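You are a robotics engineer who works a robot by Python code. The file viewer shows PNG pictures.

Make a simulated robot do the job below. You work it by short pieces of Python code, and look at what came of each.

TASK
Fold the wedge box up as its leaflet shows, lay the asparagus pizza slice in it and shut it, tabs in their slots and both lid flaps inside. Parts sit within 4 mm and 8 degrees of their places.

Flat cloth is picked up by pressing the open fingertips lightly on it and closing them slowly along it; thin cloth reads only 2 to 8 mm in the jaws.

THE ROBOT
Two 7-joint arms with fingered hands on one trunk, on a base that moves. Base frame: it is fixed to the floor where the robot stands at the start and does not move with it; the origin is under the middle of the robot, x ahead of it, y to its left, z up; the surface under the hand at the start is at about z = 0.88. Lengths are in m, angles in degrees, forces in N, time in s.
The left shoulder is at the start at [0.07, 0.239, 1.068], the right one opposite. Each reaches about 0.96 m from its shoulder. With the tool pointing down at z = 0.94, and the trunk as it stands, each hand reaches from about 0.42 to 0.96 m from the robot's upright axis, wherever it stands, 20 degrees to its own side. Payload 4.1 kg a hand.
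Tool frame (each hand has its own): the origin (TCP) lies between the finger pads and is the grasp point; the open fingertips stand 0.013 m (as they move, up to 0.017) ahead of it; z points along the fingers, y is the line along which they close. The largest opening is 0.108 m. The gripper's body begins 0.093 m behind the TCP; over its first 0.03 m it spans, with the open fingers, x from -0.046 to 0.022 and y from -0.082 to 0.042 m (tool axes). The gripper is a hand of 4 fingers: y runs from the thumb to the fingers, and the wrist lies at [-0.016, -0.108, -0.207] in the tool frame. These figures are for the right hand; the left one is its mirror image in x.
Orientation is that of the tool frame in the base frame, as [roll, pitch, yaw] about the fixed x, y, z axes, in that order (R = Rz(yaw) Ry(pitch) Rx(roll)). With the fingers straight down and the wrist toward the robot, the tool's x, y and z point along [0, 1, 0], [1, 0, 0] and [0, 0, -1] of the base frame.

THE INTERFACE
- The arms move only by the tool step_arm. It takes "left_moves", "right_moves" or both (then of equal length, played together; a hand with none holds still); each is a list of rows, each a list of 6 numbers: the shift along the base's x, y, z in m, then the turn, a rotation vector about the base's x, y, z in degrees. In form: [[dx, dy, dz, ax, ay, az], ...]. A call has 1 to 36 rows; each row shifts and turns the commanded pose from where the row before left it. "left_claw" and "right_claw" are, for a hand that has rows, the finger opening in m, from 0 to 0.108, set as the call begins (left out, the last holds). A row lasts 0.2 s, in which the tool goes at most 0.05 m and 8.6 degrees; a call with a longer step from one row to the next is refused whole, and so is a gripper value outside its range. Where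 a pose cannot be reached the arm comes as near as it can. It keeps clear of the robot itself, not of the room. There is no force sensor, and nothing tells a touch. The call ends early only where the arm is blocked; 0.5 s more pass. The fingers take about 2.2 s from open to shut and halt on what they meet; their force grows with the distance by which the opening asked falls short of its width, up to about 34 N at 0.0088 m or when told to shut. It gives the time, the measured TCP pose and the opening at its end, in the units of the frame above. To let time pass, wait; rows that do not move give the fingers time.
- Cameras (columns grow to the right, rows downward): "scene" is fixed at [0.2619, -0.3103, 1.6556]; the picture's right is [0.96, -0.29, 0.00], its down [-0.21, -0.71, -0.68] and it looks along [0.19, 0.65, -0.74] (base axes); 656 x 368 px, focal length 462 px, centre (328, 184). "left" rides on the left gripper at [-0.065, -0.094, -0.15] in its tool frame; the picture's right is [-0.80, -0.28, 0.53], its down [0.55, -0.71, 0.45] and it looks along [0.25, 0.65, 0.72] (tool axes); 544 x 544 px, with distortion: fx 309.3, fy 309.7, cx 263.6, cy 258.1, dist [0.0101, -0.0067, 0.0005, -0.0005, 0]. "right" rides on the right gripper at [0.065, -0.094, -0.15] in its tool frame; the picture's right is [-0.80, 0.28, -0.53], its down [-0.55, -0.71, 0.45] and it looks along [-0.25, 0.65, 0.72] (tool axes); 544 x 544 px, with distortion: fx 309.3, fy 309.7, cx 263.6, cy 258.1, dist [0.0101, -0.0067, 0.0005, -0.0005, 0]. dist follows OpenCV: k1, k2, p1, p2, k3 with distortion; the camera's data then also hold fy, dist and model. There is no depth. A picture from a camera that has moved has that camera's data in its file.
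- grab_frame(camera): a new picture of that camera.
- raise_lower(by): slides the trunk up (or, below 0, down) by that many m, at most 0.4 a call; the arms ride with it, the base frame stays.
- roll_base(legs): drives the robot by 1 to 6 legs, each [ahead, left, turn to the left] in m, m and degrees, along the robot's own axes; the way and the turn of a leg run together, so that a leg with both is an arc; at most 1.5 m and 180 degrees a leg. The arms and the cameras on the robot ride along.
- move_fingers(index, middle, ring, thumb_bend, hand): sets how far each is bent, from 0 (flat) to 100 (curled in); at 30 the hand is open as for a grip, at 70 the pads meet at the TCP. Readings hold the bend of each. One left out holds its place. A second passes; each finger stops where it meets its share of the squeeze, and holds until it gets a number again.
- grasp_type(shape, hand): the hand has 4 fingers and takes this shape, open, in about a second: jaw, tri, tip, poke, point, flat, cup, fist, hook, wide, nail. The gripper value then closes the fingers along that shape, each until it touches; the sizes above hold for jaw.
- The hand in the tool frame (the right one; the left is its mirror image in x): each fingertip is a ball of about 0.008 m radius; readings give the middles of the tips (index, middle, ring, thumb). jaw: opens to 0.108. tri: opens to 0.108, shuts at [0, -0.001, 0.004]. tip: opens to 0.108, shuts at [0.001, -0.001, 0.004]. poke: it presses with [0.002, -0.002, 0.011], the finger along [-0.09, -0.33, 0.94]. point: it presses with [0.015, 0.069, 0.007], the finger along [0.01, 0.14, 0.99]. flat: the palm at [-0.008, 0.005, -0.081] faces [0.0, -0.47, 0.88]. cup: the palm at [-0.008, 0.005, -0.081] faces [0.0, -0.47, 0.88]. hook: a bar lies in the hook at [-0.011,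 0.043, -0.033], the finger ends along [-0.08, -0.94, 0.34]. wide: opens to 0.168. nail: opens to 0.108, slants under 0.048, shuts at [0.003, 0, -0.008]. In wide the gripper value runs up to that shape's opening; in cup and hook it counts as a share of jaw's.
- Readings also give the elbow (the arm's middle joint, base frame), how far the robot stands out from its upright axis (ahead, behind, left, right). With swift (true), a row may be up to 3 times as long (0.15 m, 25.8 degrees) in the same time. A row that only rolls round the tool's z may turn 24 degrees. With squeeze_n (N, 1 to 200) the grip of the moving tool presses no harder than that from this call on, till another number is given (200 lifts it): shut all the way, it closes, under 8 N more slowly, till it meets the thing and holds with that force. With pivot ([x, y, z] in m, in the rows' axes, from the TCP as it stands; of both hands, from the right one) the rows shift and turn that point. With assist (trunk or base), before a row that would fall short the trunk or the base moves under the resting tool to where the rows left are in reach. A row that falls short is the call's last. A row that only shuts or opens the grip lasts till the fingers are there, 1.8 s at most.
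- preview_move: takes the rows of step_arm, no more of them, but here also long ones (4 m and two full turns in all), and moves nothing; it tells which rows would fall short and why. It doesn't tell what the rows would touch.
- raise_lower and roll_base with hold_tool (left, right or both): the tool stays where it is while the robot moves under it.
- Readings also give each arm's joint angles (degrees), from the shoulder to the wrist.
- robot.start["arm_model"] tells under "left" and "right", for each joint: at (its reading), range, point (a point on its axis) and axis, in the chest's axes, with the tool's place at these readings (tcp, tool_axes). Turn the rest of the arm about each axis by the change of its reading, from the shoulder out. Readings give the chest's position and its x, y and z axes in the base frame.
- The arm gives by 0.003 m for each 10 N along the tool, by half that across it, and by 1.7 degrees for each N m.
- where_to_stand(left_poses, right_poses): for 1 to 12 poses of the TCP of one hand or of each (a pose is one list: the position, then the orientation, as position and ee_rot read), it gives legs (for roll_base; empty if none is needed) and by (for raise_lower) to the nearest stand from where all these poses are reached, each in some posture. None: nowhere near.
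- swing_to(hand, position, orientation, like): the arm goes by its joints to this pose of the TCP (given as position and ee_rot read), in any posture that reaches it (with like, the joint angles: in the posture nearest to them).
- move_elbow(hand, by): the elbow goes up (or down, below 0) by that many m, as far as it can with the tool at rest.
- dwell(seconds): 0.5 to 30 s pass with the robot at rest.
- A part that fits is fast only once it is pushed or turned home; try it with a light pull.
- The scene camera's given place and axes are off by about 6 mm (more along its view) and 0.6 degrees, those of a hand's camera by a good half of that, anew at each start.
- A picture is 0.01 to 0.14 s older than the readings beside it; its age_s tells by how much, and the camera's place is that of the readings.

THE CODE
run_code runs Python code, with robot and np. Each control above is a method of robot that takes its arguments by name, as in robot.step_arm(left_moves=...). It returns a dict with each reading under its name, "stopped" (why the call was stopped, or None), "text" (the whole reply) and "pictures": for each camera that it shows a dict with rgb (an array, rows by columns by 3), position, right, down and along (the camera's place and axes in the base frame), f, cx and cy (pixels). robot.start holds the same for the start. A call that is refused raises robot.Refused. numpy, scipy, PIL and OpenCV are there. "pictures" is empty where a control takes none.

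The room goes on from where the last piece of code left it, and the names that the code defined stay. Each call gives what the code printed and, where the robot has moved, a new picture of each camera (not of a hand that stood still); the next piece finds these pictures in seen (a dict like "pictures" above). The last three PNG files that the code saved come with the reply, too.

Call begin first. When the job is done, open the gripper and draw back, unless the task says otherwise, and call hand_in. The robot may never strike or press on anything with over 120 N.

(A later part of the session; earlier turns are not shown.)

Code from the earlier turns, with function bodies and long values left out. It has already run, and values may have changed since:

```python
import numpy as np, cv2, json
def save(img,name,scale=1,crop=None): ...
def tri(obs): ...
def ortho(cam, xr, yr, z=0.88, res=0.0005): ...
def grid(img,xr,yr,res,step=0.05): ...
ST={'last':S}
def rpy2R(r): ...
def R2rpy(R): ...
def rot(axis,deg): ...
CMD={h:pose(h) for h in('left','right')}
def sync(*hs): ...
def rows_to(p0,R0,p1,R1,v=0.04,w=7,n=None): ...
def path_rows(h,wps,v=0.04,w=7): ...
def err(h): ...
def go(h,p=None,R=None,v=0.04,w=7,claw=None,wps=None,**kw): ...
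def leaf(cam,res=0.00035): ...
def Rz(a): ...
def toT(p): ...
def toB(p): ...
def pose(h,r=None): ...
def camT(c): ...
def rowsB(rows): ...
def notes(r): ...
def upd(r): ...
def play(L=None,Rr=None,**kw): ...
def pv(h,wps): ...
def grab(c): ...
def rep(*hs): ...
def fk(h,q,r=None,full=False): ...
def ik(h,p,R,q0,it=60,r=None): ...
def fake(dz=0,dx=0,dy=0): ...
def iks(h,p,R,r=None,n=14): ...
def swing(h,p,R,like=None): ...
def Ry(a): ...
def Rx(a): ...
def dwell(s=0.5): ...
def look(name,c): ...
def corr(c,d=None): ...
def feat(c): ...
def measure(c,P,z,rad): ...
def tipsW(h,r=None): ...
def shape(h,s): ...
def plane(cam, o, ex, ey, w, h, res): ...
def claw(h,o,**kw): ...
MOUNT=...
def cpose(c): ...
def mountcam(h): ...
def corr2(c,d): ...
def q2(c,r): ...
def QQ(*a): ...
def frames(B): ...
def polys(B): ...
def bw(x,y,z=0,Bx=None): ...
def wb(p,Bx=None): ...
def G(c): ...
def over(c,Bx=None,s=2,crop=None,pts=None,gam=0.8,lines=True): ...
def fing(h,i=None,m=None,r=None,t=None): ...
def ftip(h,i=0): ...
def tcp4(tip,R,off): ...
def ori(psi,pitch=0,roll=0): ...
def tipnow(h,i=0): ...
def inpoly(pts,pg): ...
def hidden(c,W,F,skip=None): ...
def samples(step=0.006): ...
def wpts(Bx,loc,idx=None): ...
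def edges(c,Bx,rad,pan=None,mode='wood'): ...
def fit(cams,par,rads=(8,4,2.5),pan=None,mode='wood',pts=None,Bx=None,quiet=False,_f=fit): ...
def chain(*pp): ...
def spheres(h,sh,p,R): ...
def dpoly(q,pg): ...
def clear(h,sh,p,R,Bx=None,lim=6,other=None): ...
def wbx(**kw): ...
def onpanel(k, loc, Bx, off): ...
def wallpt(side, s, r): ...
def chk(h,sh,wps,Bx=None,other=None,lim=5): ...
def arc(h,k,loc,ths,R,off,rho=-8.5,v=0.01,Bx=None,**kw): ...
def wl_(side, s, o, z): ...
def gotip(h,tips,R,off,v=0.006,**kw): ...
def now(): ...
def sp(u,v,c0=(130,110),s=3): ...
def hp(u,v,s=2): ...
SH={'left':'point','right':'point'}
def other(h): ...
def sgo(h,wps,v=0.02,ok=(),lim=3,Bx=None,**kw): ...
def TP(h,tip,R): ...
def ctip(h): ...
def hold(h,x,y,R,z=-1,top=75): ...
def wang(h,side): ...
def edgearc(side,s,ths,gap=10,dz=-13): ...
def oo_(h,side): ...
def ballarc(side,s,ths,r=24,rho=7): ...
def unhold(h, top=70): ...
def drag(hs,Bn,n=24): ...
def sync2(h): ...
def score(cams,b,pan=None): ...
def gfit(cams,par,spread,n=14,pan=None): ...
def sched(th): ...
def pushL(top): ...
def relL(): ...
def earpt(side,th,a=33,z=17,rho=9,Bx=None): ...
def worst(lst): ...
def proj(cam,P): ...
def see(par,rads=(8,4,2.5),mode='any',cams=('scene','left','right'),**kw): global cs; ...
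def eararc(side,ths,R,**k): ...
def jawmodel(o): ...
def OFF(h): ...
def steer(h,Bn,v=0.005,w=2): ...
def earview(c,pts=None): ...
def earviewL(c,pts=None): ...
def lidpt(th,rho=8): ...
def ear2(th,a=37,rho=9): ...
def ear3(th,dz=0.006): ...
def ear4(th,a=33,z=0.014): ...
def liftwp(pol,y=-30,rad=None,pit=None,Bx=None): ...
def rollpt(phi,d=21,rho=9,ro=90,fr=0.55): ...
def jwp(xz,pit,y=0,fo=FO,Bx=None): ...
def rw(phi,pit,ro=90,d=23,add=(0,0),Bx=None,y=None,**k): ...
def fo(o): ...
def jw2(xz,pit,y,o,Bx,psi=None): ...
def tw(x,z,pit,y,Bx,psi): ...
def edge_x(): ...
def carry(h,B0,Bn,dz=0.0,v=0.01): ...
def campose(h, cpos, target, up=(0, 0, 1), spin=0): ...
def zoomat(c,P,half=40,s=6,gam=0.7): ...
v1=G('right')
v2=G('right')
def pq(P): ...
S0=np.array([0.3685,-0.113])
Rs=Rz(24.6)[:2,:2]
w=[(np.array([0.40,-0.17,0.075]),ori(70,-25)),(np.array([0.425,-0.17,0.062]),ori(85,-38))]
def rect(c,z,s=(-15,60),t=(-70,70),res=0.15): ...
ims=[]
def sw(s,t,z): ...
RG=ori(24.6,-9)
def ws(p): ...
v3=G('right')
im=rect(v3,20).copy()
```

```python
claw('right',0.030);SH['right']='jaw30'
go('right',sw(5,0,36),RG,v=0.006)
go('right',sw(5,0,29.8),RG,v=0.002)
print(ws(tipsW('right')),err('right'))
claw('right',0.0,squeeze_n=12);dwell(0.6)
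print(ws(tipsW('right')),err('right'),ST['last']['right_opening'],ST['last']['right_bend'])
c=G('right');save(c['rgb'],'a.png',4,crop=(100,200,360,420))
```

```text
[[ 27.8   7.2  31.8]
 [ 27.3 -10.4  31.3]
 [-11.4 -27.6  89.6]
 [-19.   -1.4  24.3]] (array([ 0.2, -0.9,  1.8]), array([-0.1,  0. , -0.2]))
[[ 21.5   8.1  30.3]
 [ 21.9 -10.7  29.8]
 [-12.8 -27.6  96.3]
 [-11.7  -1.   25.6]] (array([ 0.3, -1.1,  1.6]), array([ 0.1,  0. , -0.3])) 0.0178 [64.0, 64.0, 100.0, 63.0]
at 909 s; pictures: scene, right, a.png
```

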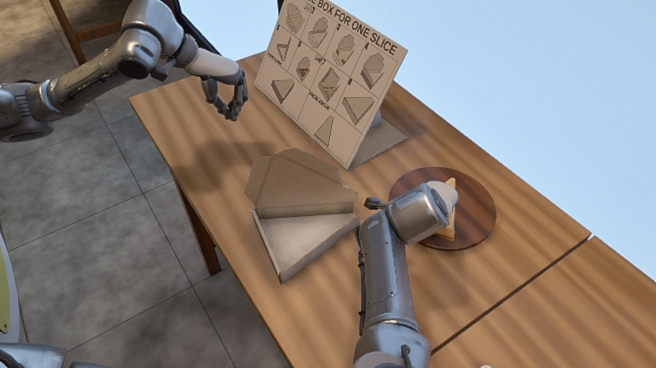

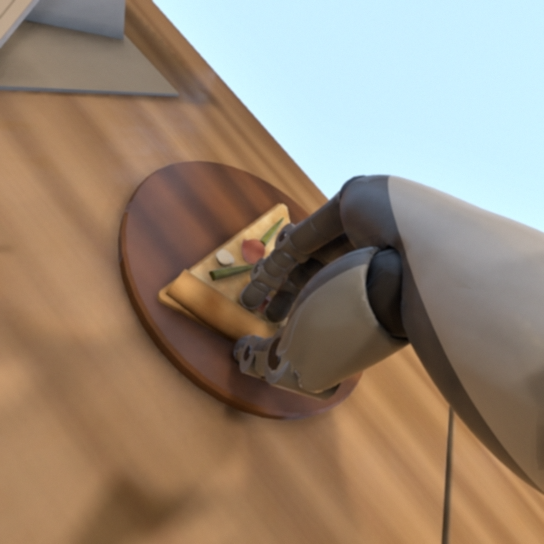

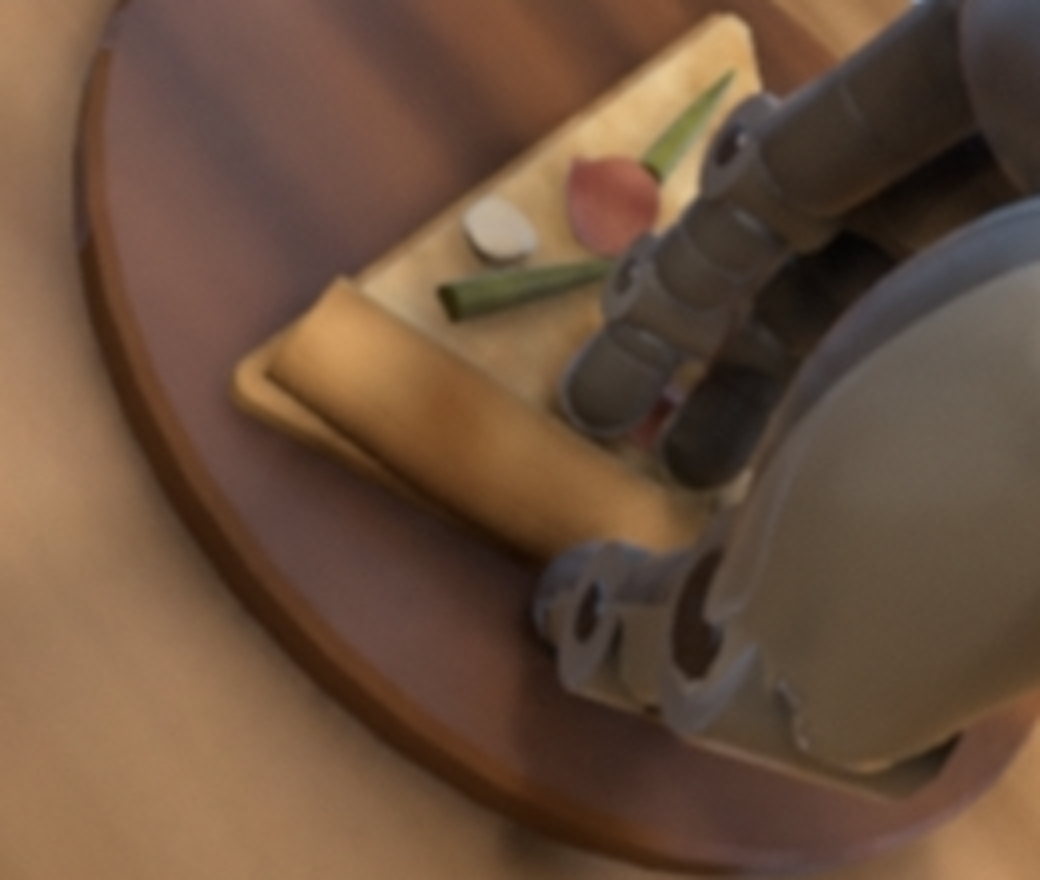

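```python
cg0=c;pg0=pose('right')
go('right',CMD['right'][0]+[0,0,0.012],v=0.002)
c=G('right');print(ws(tipsW('right')),err('right'),ST['last']['right_opening'])
a=c['rgb'][180:420,120:360]
go('right',CMD['right'][0]+[0,0,0.018],v=0.003);dwell(0.5)
c=G('right');print(ws(tipsW('right')),err('right'),ST['last']['right_opening'])
save(np.hstack([cg0['rgb'][180:420,120:360],a,c['rgb'][180:420,120:360]]),'a.png',2.2)
cl=G('left');save(cl['rgb'],'l.png',4,crop=(270,0,470,150))
```

```text
[[ 16.3   7.7  40.5]
 [ 17.2 -10.   39.8]
 [-13.  -28.6 100.8]
 [ -7.4  -0.9  36. ]] (array([-0.3, -1.2,  0.2]), array([-0. ,  0.1, -0.1])) 0.0075
[[ 10.    9.7  56.9]
 [  5.8 -10.2  57.8]
 [-10.1 -26.8 129.9]
 [  2.1   1.4  56.8]] (array([-0.2, -0.5,  0.5]), array([-0. ,  0.1, -0.1])) 0.0
at 913 s; pictures: scene, right, a.png, l.png
```

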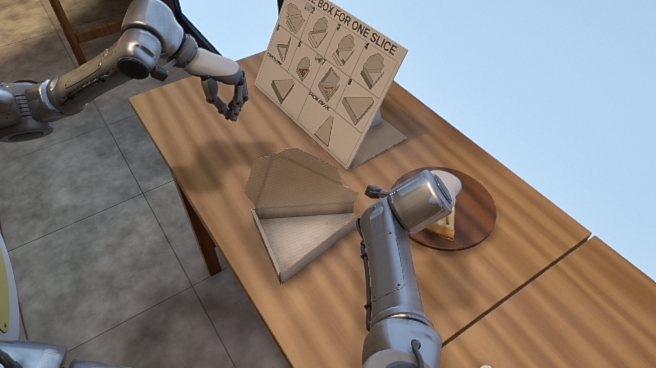

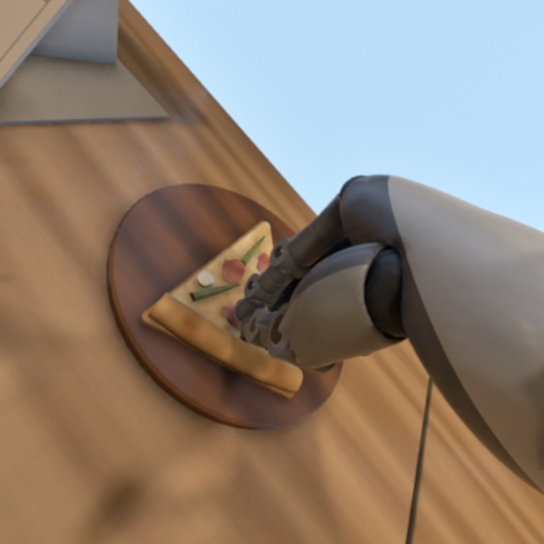

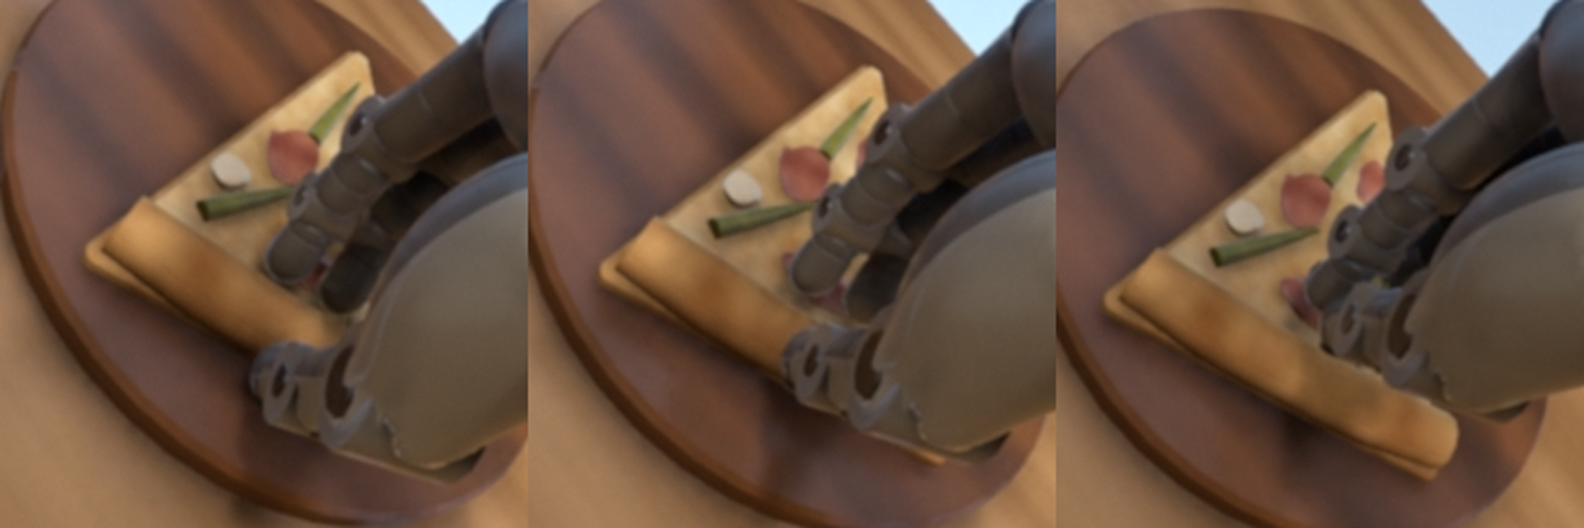

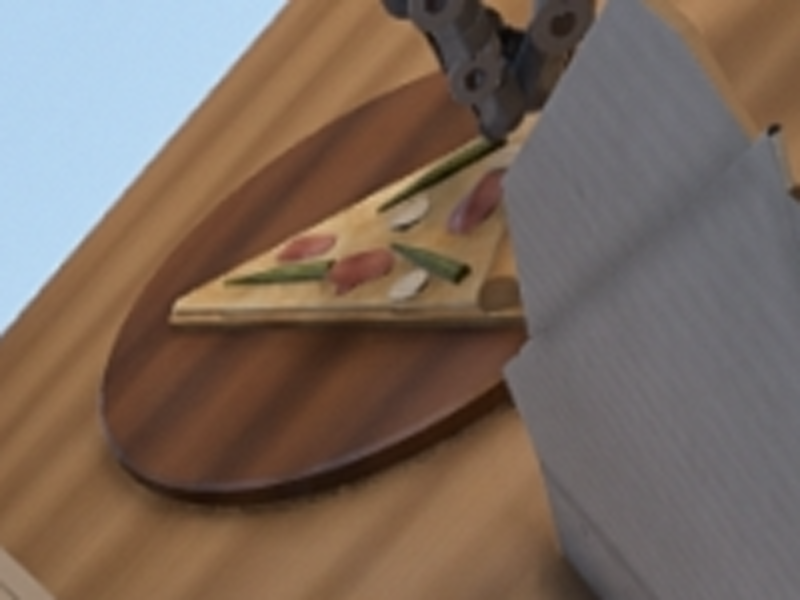

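```python
go('right',CMD['right'][0]+[0,0,0.02],v=0.01)
shape('right','nail')
for o in (0.048,0.034,0.02):
    claw('right',o);dwell(0.5);print(o,np.round(np.array(ST['last']['right_fingertips'])*1000,1).tolist(),ST['last']['right_bend'],ST['last']['right_opening'])
c=G('right');im=rect(c,20).copy()
for s in range(-10,60,10):
    r=int((60-s)/0.15);cv2.line(im,(0,r),(25,r),(0,0,255),1);cv2.line(im,(455,r),(480,r),(0,0,255),1);cv2.putText(im,str(s),(28,r+4),0,0.5,(0,0,255),1)
save(im,'o.png');print(ws(c['position']))
go('left',np.array([0.2,0.2,0.2]),ori(-25,-10),v=0.03)
cl=G('left');save(cl['rgb'],'l.png',2)
```

```text
0.048 [[-0.9, 32.1, -8.2], [-10.6, -4.6, -50.8], [-26.8, -8.3, -60.1], [-1.5, -31.9, -9.2]] [58.0, 93.0, 95.0, 31.0] 0.0482
0.034 [[1.0, 25.4, -7.9], [-10.5, -4.4, -49.7], [-27.0, -7.7, -59.0], [-0.6, -25.5, -8.5]] [65.0, 93.0, 95.0, 30.0] 0.0349
0.02 [[1.4, 17.4, -7.2], [-9.8, -3.4, -51.3], [-26.0, -7.9, -59.8], [0.7, -19.5, -9.3]] [71.0, 93.0, 95.0, 29.0] 0.021
[[-107.1   65.3  214.1]]
at 923 s; pictures: scene, right, left, o.png, l.png
```

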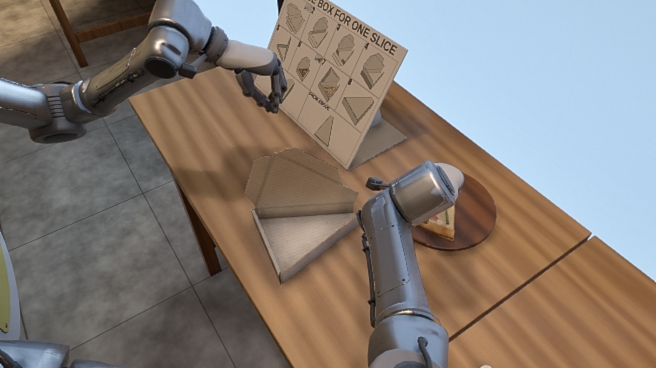

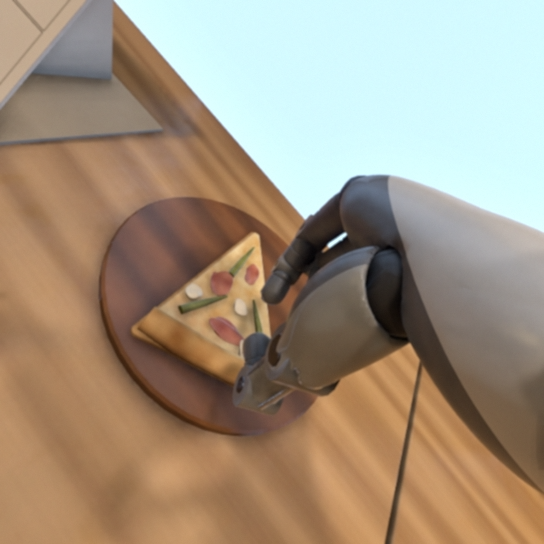

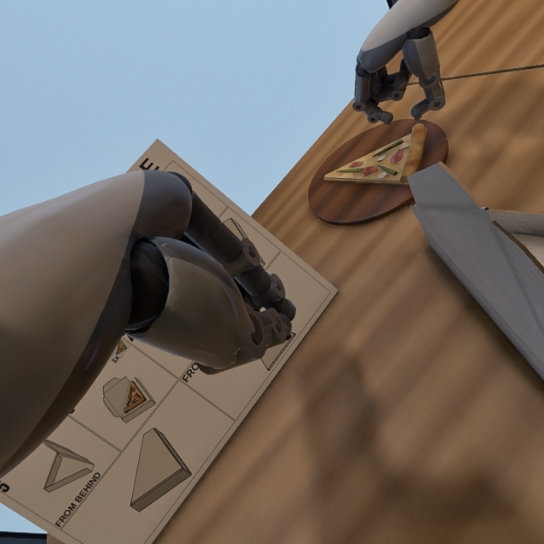

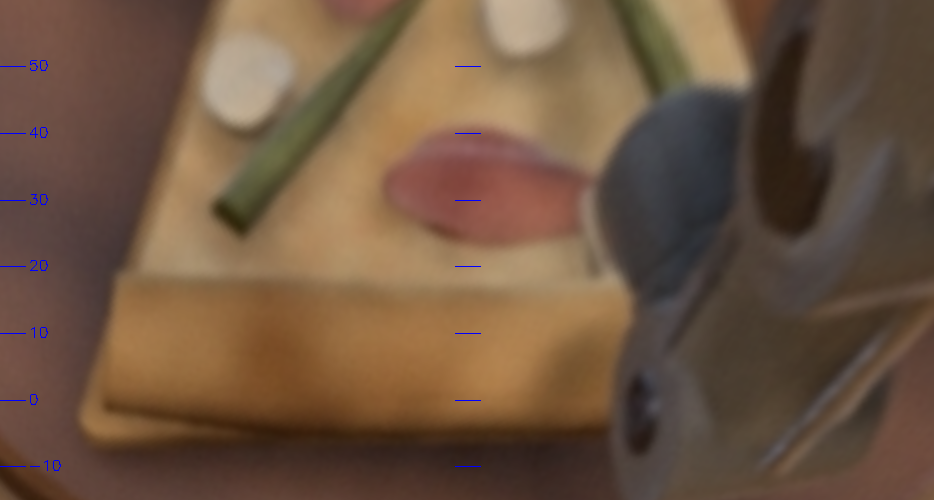

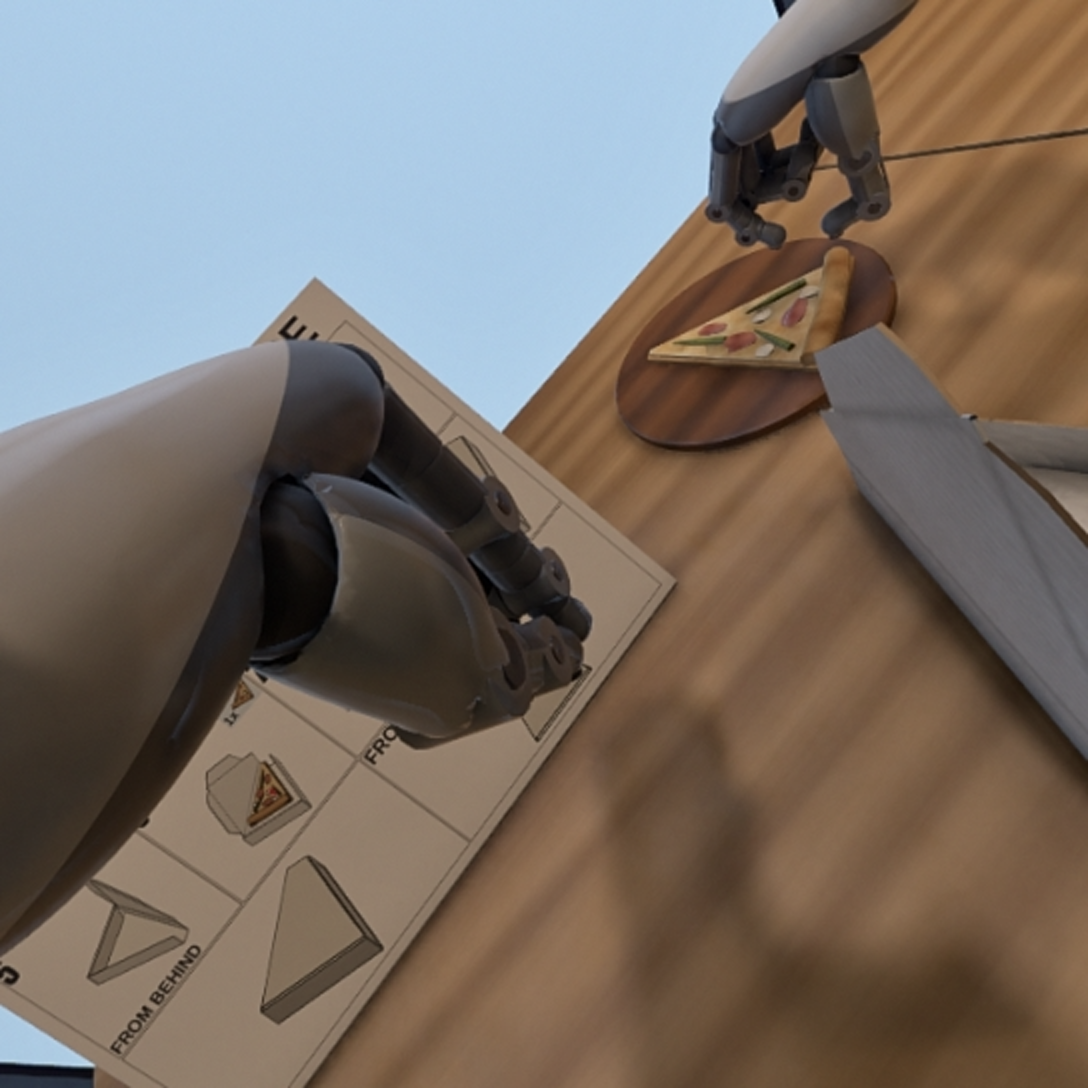

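```python
shape('right','tri');claw('right',0.030,squeeze_n=20);SH['right']='jaw30'
RG=ori(24.6,-13)
go('right',sw(3.5,0,38),RG,v=0.008)
go('right',sw(3.5,0,29.5),RG,v=0.002)
print(ws(tipsW('right')),err('right'))
fing('right',64,64,None,63)
print(ws(tipsW('right'))[[0,1,3]].tolist(),err('right'),ST['last']['right_opening'],ST['last']['right_bend'])
fing('right',72,72,None,70)
print(ws(tipsW('right'))[[0,1,3]].tolist(),err('right'),ST['last']['right_opening'],ST['last']['right_bend'])
c0=G('right');l0=G('left')
go('right',CMD['right'][0]+[0,0,0.005],v=0.001)
print(ws(tipsW('right'))[[0,1,3]].tolist(),err('right'),ST['last']['right_opening'],ST['last']['right_bend'])
c=G('right');l1=G('left')
save(np.hstack([c0['rgb'][180:420,120:360],c['rgb'][180:420,120:360]]),'a.png',3)
save(np.hstack([l0['rgb'][110:230,330:470],l1['rgb'][110:230,330:470]]),'l.png',5)
```

```text
[[ 24.6   8.7  32.6]
 [ 24.9  -9.4  33. ]
 [-18.4 -27.   87.8]
 [-20.   -0.8  22.4]] (array([-1.4, -1. ,  1.9]), array([-0.1,  0.2, -0.2]))
[[18.5, 7.6, 29.9], [18.1, -9.5, 31.0], [-15.4, -0.8, 25.1]] (array([-1.7, -1.1,  2.2]), array([-0.2,  0.1, -0.1])) 0.0201 [63.0, 64.0, 95.0, 63.0]
[[17.0, 9.6, 31.4], [17.3, -10.6, 32.0], [-13.9, -2.1, 23.9]] (array([-1.1, -1.5,  3.6]), array([-0.2,  0.1, -0.2])) 0.0183 [65.0, 64.0, 95.0, 70.0]
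[[16.8, 8.7, 34.8], [17.6, -10.9, 34.2], [-12.7, -2.3, 26.7]] (array([ 0. , -1.1,  1.4]), array([-0.2,  0.1, -0.2])) 0.0177 [65.0, 65.0, 95.0, 70.0]
at 933 s; pictures: scene, right, a.png, l.png
```

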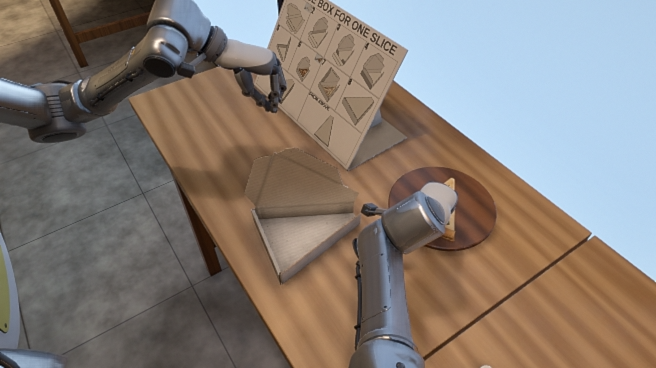

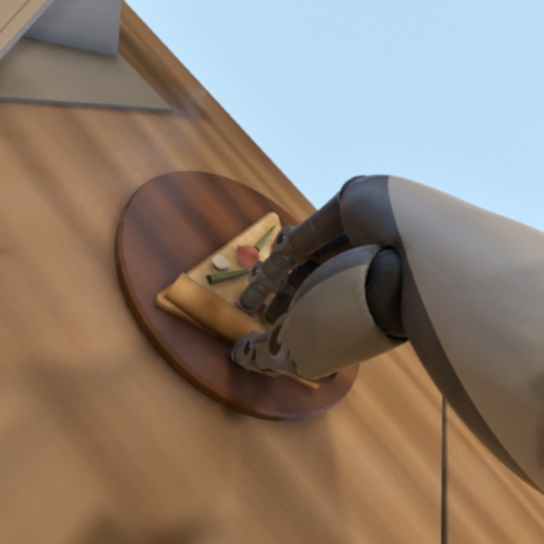

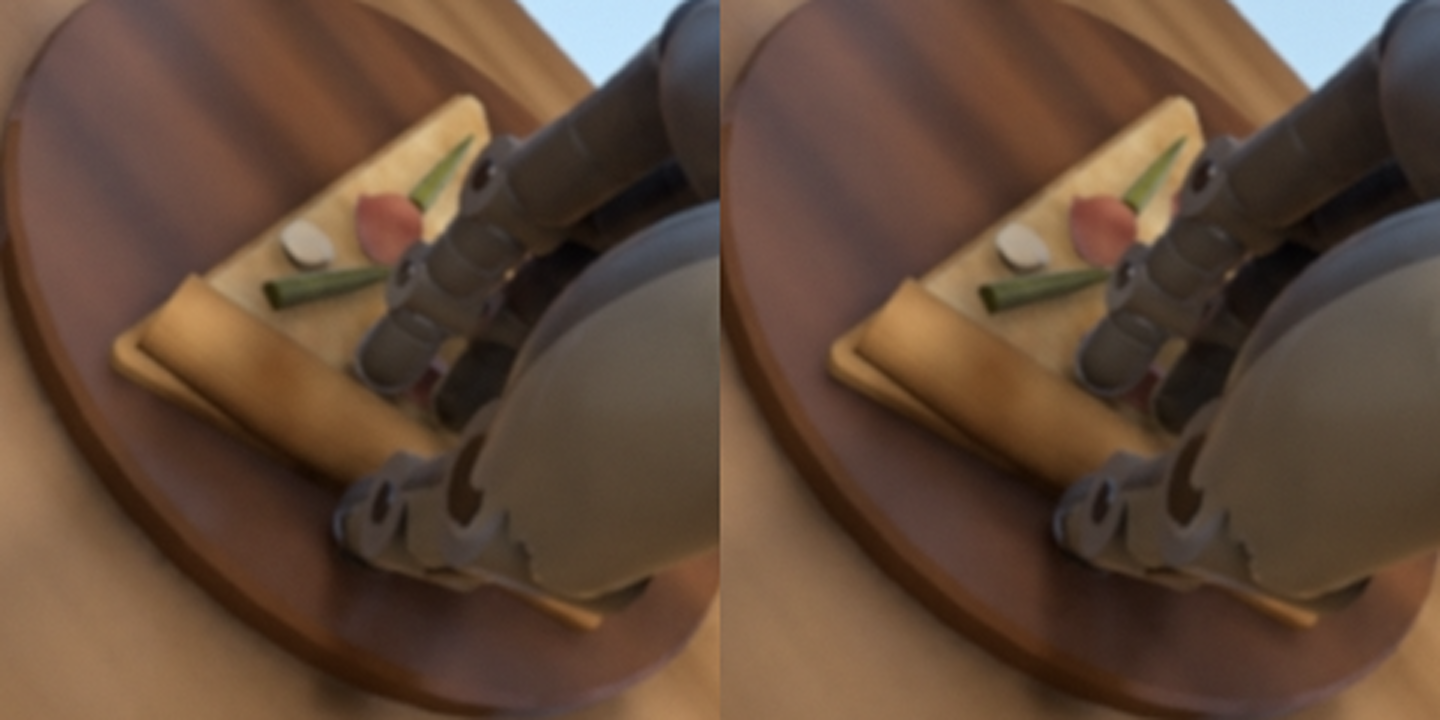

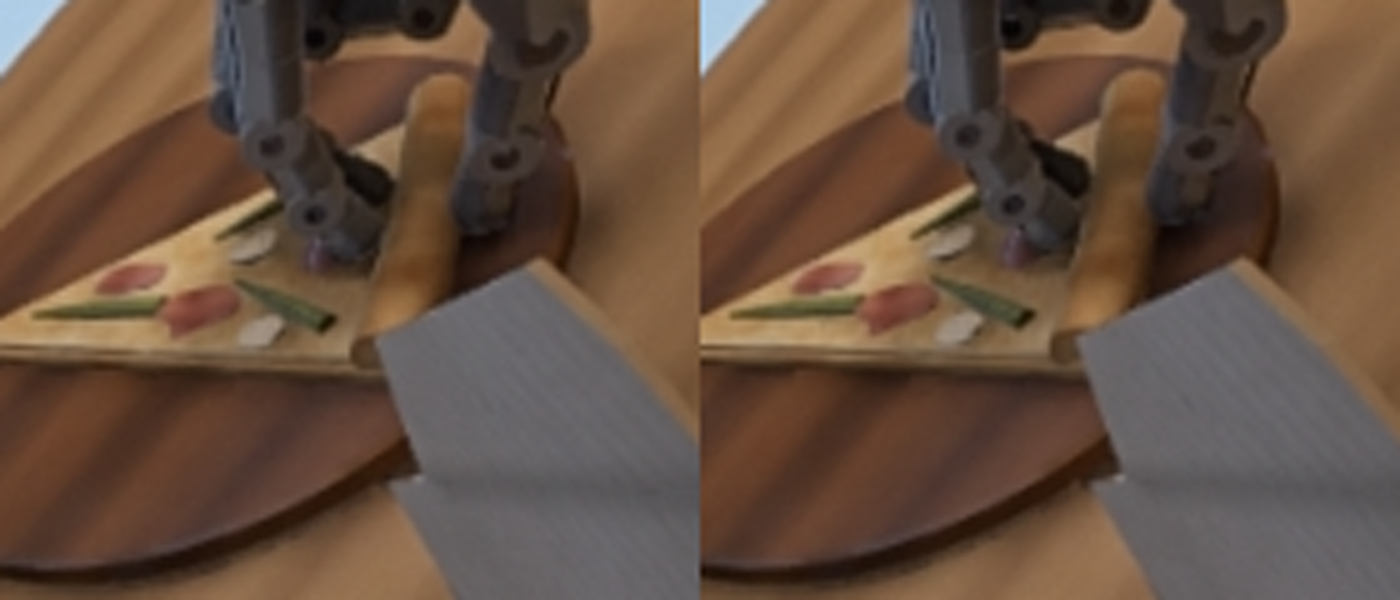

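```python
ims=[l1['rgb'][100:230,310:470]]
for k in range(2):
    go('right',CMD['right'][0]+[0,0,0.004],v=0.001)
    print(ws(tipsW('right'))[[0,1,3]].tolist(),err('right'),ST['last']['right_opening'],ST['last']['right_bend'])
    ims.append(G('left')['rgb'][100:230,310:470])
save(np.hstack(ims),'l.png',3.5)
```

```text
[[15.5, 9.6, 37.9], [16.3, -10.0, 37.3], [-13.9, -1.4, 29.8]] (array([-1.5, -0.9,  0.5]), array([-0.2,  0.1, -0.2])) 0.0174 [66.0, 65.0, 95.0, 70.0]
[[15.9, 8.9, 42.2], [17.0, -11.4, 42.7], [-13.5, -2.2, 34.1]] (array([-0.8, -1.4,  0.8]), array([-0.2,  0.1, -0.1])) 0.0172 [66.0, 65.0, 95.0, 70.0]
at 935 s; pictures: scene, right, l.png
```

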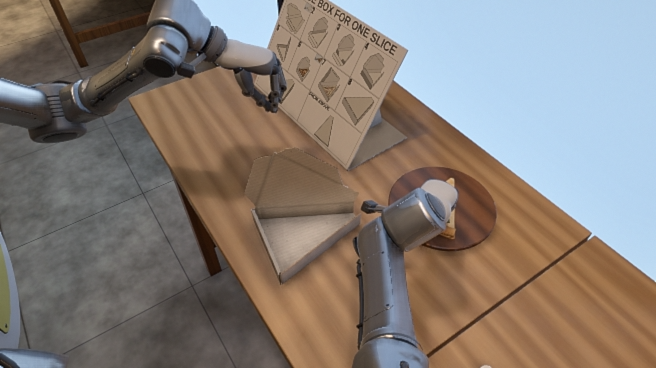

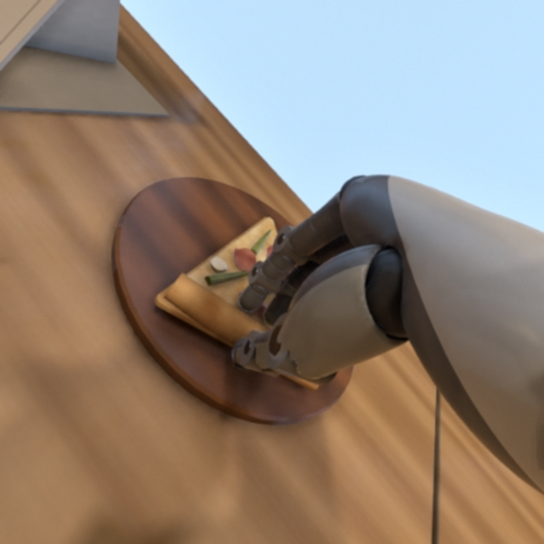

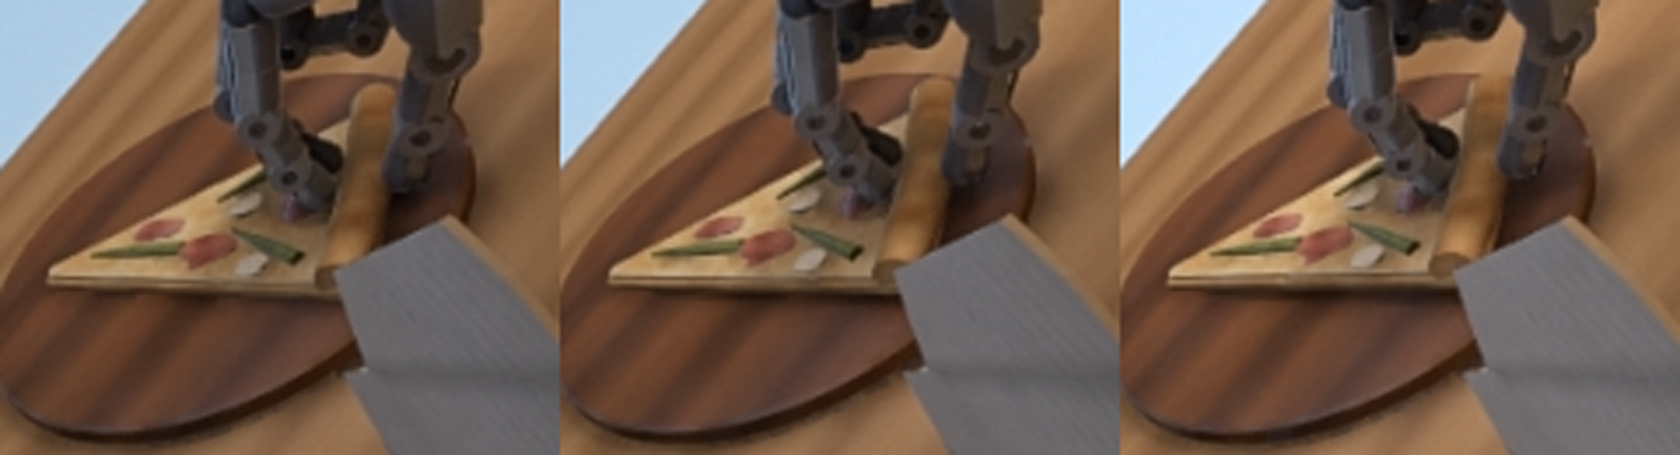

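```python
ims=[]
for k in range(3):
    go('right',CMD['right'][0]+[0,0,0.008],v=0.002)
    print(ws(tipsW('right'))[[0,1,3]].tolist(),err('right'),ST['last']['right_opening'],ST['last']['right_bend'])
    l1=G('left');ims.append(l1['rgb'][90:230,310:470])
    if ST['last']['right_opening']<0.0145: break
save(np.hstack(ims),'l.png',3.5)
```

```text
[[15.7, 8.6, 50.8], [16.8, -11.7, 51.3], [-14.1, -2.8, 42.7]] (array([-0.9, -1.7,  1.4]), array([-0.1,  0.2, -0.2])) 0.0168 [66.0, 65.0, 95.0, 70.0]
[[11.9, 9.0, 59.8], [13.2, -11.2, 58.6], [-4.1, 0.9, 53.4]] (array([-0.7, -0.9,  1.4]), array([-0.2,  0.1, -0.2])) 0.0041 [70.0, 69.0, 95.0, 71.0]
at 938 s; pictures: scene, right, l.png
```

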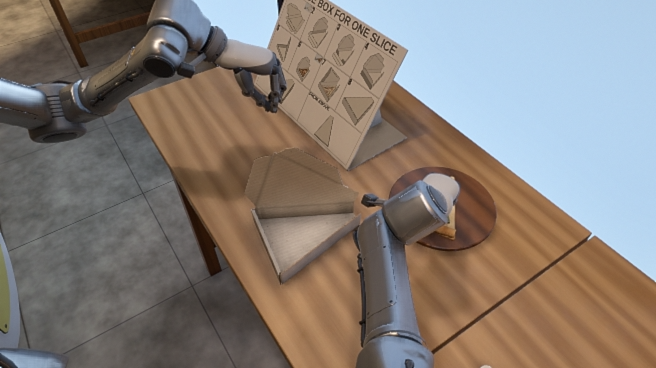

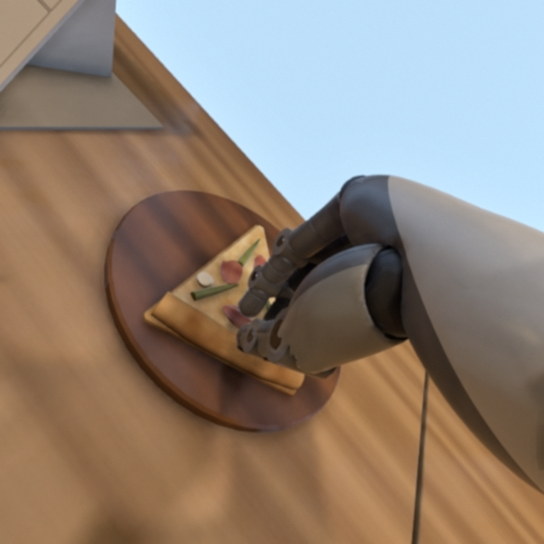

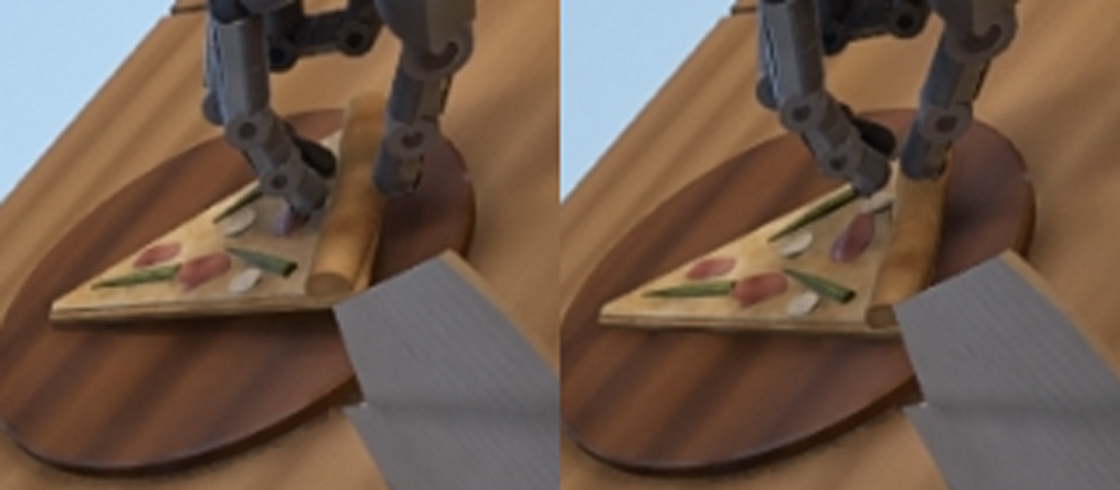

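```python
go('right',sw(3.5,0,85),ori(24.6,0),v=0.01)
TAB={}
ims=[]
for fb,tb in [(64,55),(70,48),(76,42),(82,36),(88,30)]:
    fing('right',fb,fb,95,tb);dwell(0.5)
    t=np.round(np.array(ST['last']['right_fingertips'])*1000,1);TAB[(fb,tb)]=t
    print(fb,tb,t[[0,1,3]].tolist(),ST['last']['right_bend'])
    l1=G('left');u=proj(l1,CMD['right'][0])[0].astype(int);ims.append(l1['rgb'][u[1]-70:u[1]+30,u[0]-45:u[0]+55])
save(np.hstack(ims),'l.png',3.6)
c=G('right');im=rect(c,20).copy()
for s in range(-10,60,10):
    r=int((60-s)/0.15);cv2.line(im,(0,r),(25,r),(0,0,255),1);cv2.line(im,(455,r),(480,r),(0,0,255),1);cv2.putText(im,str(s),(28,r+4),0,0.5,(0,0,255),1)
save(im,'o.png')
```

```text
64 55 [[9.2, 15.8, 4.0], [-8.9, 14.7, 4.4], [-0.8, -28.2, 3.3]] [64.0, 64.0, 95.0, 55.0]
70 48 [[8.9, 6.9, 4.2], [-10.4, 8.1, 4.2], [-3.6, -36.5, 3.1]] [70.0, 70.0, 95.0, 55.0]
76 42 [[6.0, -5.5, -6.2], [-9.1, -4.5, -7.8], [-4.1, -46.1, 3.3]] [76.0, 76.0, 95.0, 52.0]
82 36 [[3.3, -14.9, -19.7], [-10.3, -11.9, -22.3], [-7.0, -59.5, 2.3]] [82.0, 82.0, 95.0, 17.0]
88 30 [[4.0, -16.9, -35.6], [-11.7, -14.7, -36.6], [-7.0, -61.7, 2.1]] [88.0, 88.0, 95.0, 24.0]
at 948 s; pictures: scene, right, l.png, o.png
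```

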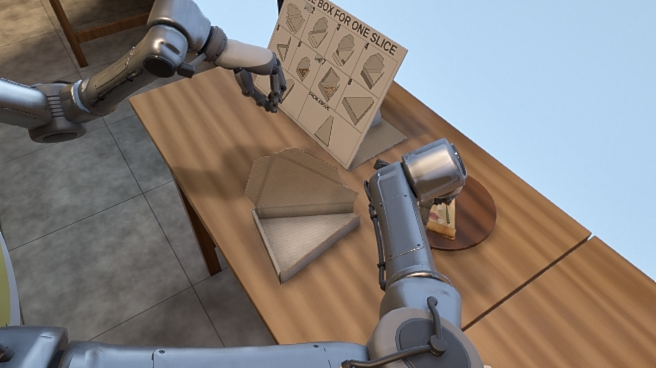

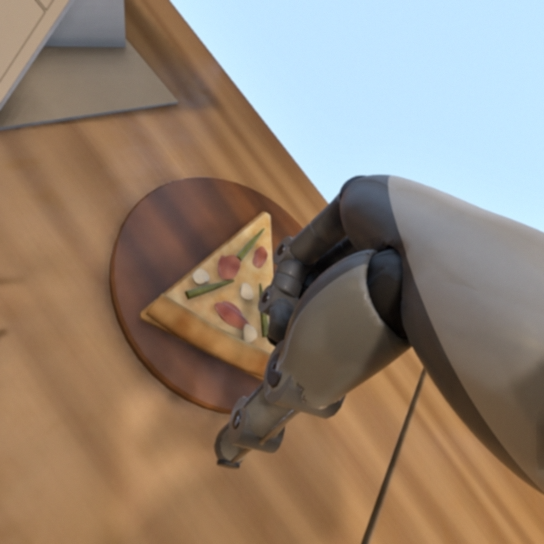

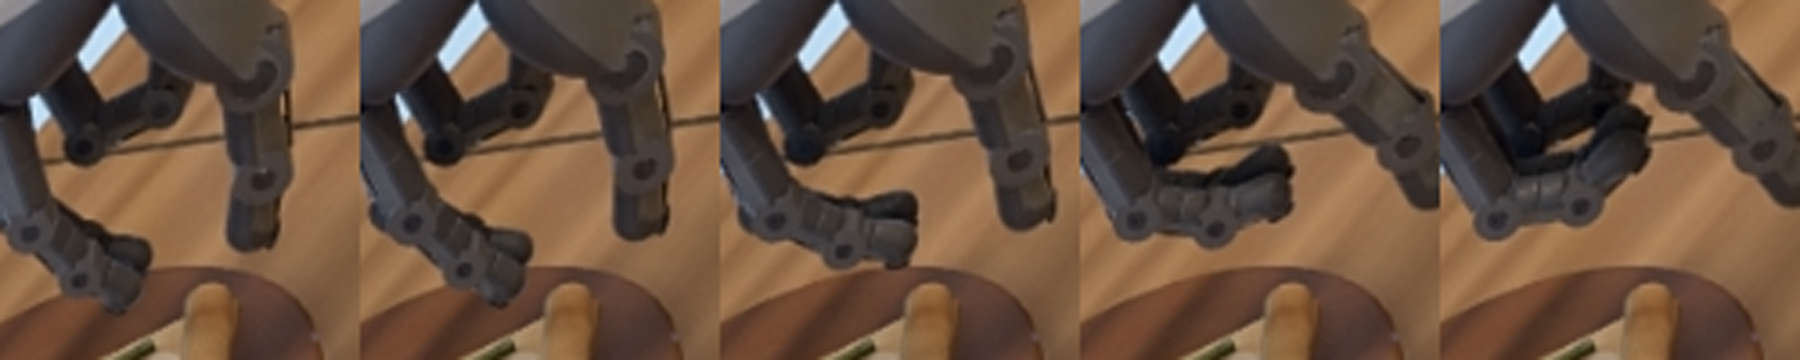

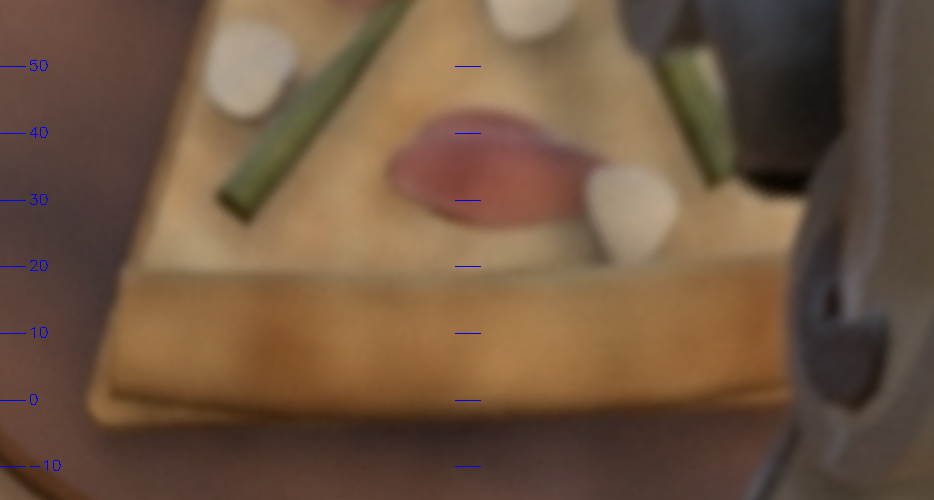

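```python
fing('right',55,55,95,30);dwell(0.5)
print(np.round(np.array(ST['last']['right_fingertips'])*1000,1).tolist())
RG=ori(24.6,-3);FT=np.array([0,0.028,0.004])
def fw(s,z,R,t=0,ft=FT): return (sw(s,t,z)-R@ft,R)
go('right',wps=[fw(32,60,RG),fw(32,38,RG)],v=0.01)
go('right',*fw(31,32,RG),v=0.002);print(ws(tipsW('right')),err('right'))
go('right',*fw(-11,32,RG),v=0.003);print(ws(tipsW('right')),err('right'))
go('right',wps=[fw(-6,34,RG),fw(-5,55,RG)],v=0.005)
c=G('right');im=rect(c,20,s=(-60,170),t=(-90,90),res=0.25).copy()
for s in range(-50,170,10):
    r=int((170-s)/0.25);cv2.line(im,(0,r),(25,r),(0,0,255),1);cv2.line(im,(350,r),(370,r),(0,0,255),1);cv2.putText(im,str(s),(28,r+4),0,0.5,(0,0,255),1)
save(im,'o.png');print(ws(c['position']))
l1=G('left');save(l1['rgb'][90:250,300:480],'l.png',4)
```

```text
[[6.3, 15.1, -4.2], [-9.4, 21.7, -1.9], [-27.2, -15.3, -58.9], [-6.8, -61.3, 1.6]]
[[ 27.9   6.6  32.8]
 [ 29.6 -11.2  33.8]
 [-17.8 -28.   93.7]
 [-60.5  -7.6  30.8]] (array([-1.6, -1.8,  1.1]), array([-0.2, -0.1, -0.2]))
[[ -13.7    6.7   34.3]
 [ -13.2  -12.6   34. ]
 [ -60.3  -28.    94.9]
 [-103.    -7.6   32. ]] (array([-2. , -2. ,  2.3]), array([-0.1, -0. , -0.2]))
[[-132.9   65.4  204.5]]
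at 958 s; pictures: scene, right, o.png, l.png
```

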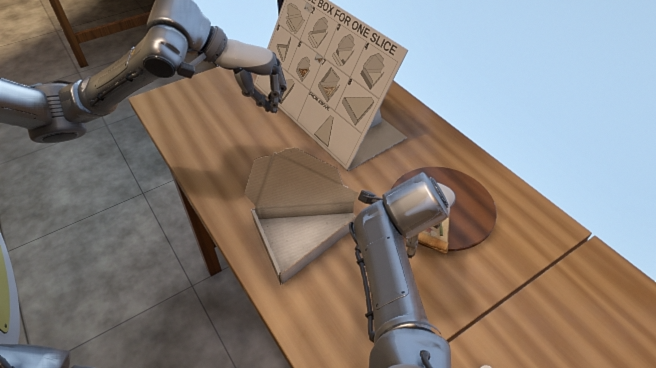

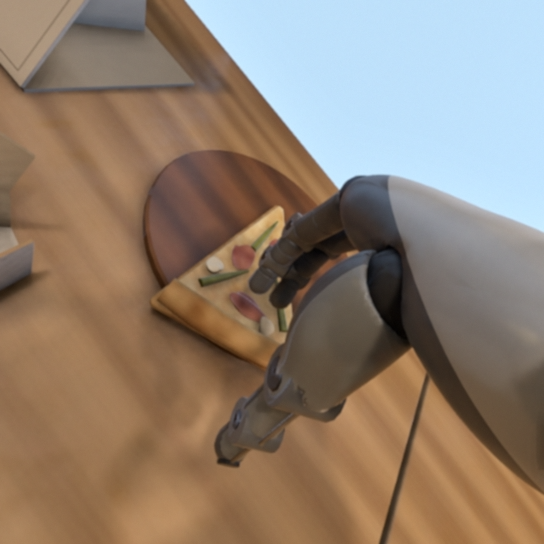

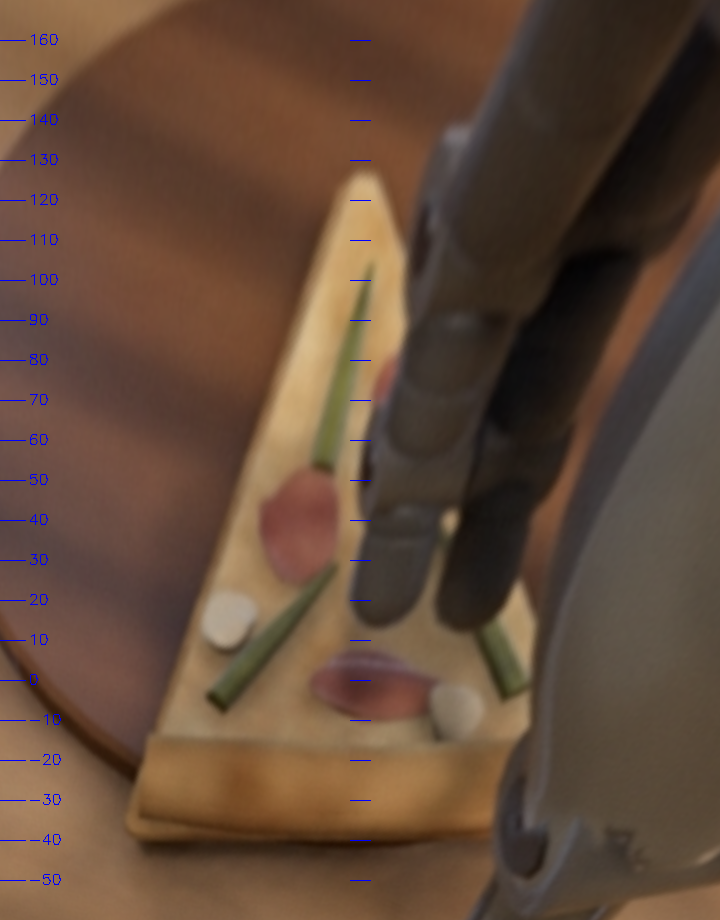

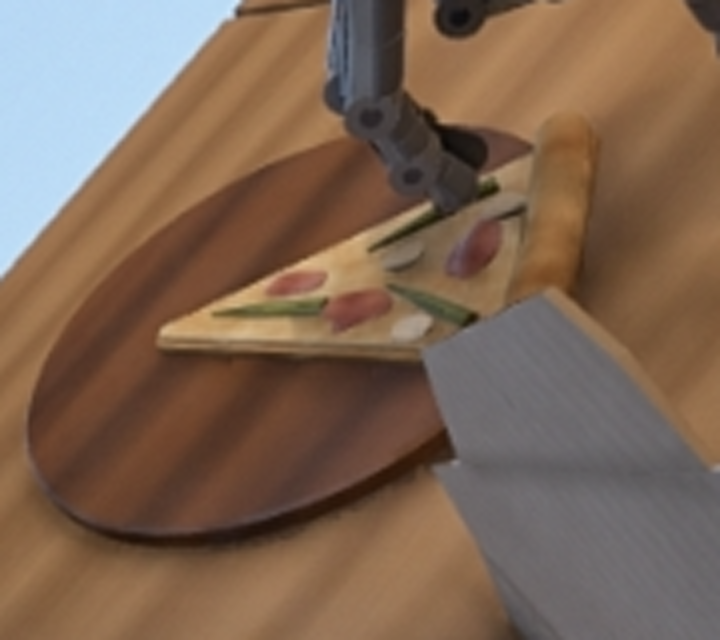

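```python
S0=S0+Rs@np.array([-0.034,-0.0005])
fing('right',64,64,95,50);dwell(0.6)
ft=np.array(ST['last']['right_fingertips']);print(np.round(ft*1000,1).tolist())
FT=np.array([0,0.015,0.004]);RG=ori(24.6,-23)
go('right',*fw(24,48,RG,ft=FT),v=0.006);sync2('right')
go('right',*fw(24,37,RG,ft=FT),v=0.004);print(ws(tipsW('right'))[[0,1,3]].tolist(),err('right'))
go('right',*fw(23.5,29,RG,ft=FT),v=0.002);print(ws(tipsW('right'))[[0,1,3]].tolist(),err('right'))
def lz(l,P,h=70,w=80): u=proj(l,P)[0].astype(int);return l['rgb'][u[1]-h:u[1]+h,u[0]-w:u[0]+w]
go('left',np.array([0.235,0.19,0.21]),ori(-30,-8),v=0.02)
l0=G('left');save(lz(l0,sw(40,0,25)),'l.png',6)
```

```text
[[8.0, 16.6, 4.7], [-10.7, 15.6, 4.4], [-27.2, -15.3, -58.9], [-2.7, -34.5, 3.5]]
sync right [-2.3 -3.2  1.4]
[[27.6, 9.7, 36.8], [25.8, -8.9, 36.7], [-20.0, -0.8, 17.9]] (array([ 0.9,  2.4, -0.2]), array([-0. ,  0. , -0.2]))
[[27.1, 8.1, 28.6], [25.3, -10.5, 28.5], [-20.4, -2.4, 9.7]] (array([ 1.6,  0.9, -0.4]), array([-0. ,  0. , -0.2]))
at 965 s; pictures: scene, right, left, l.png
```

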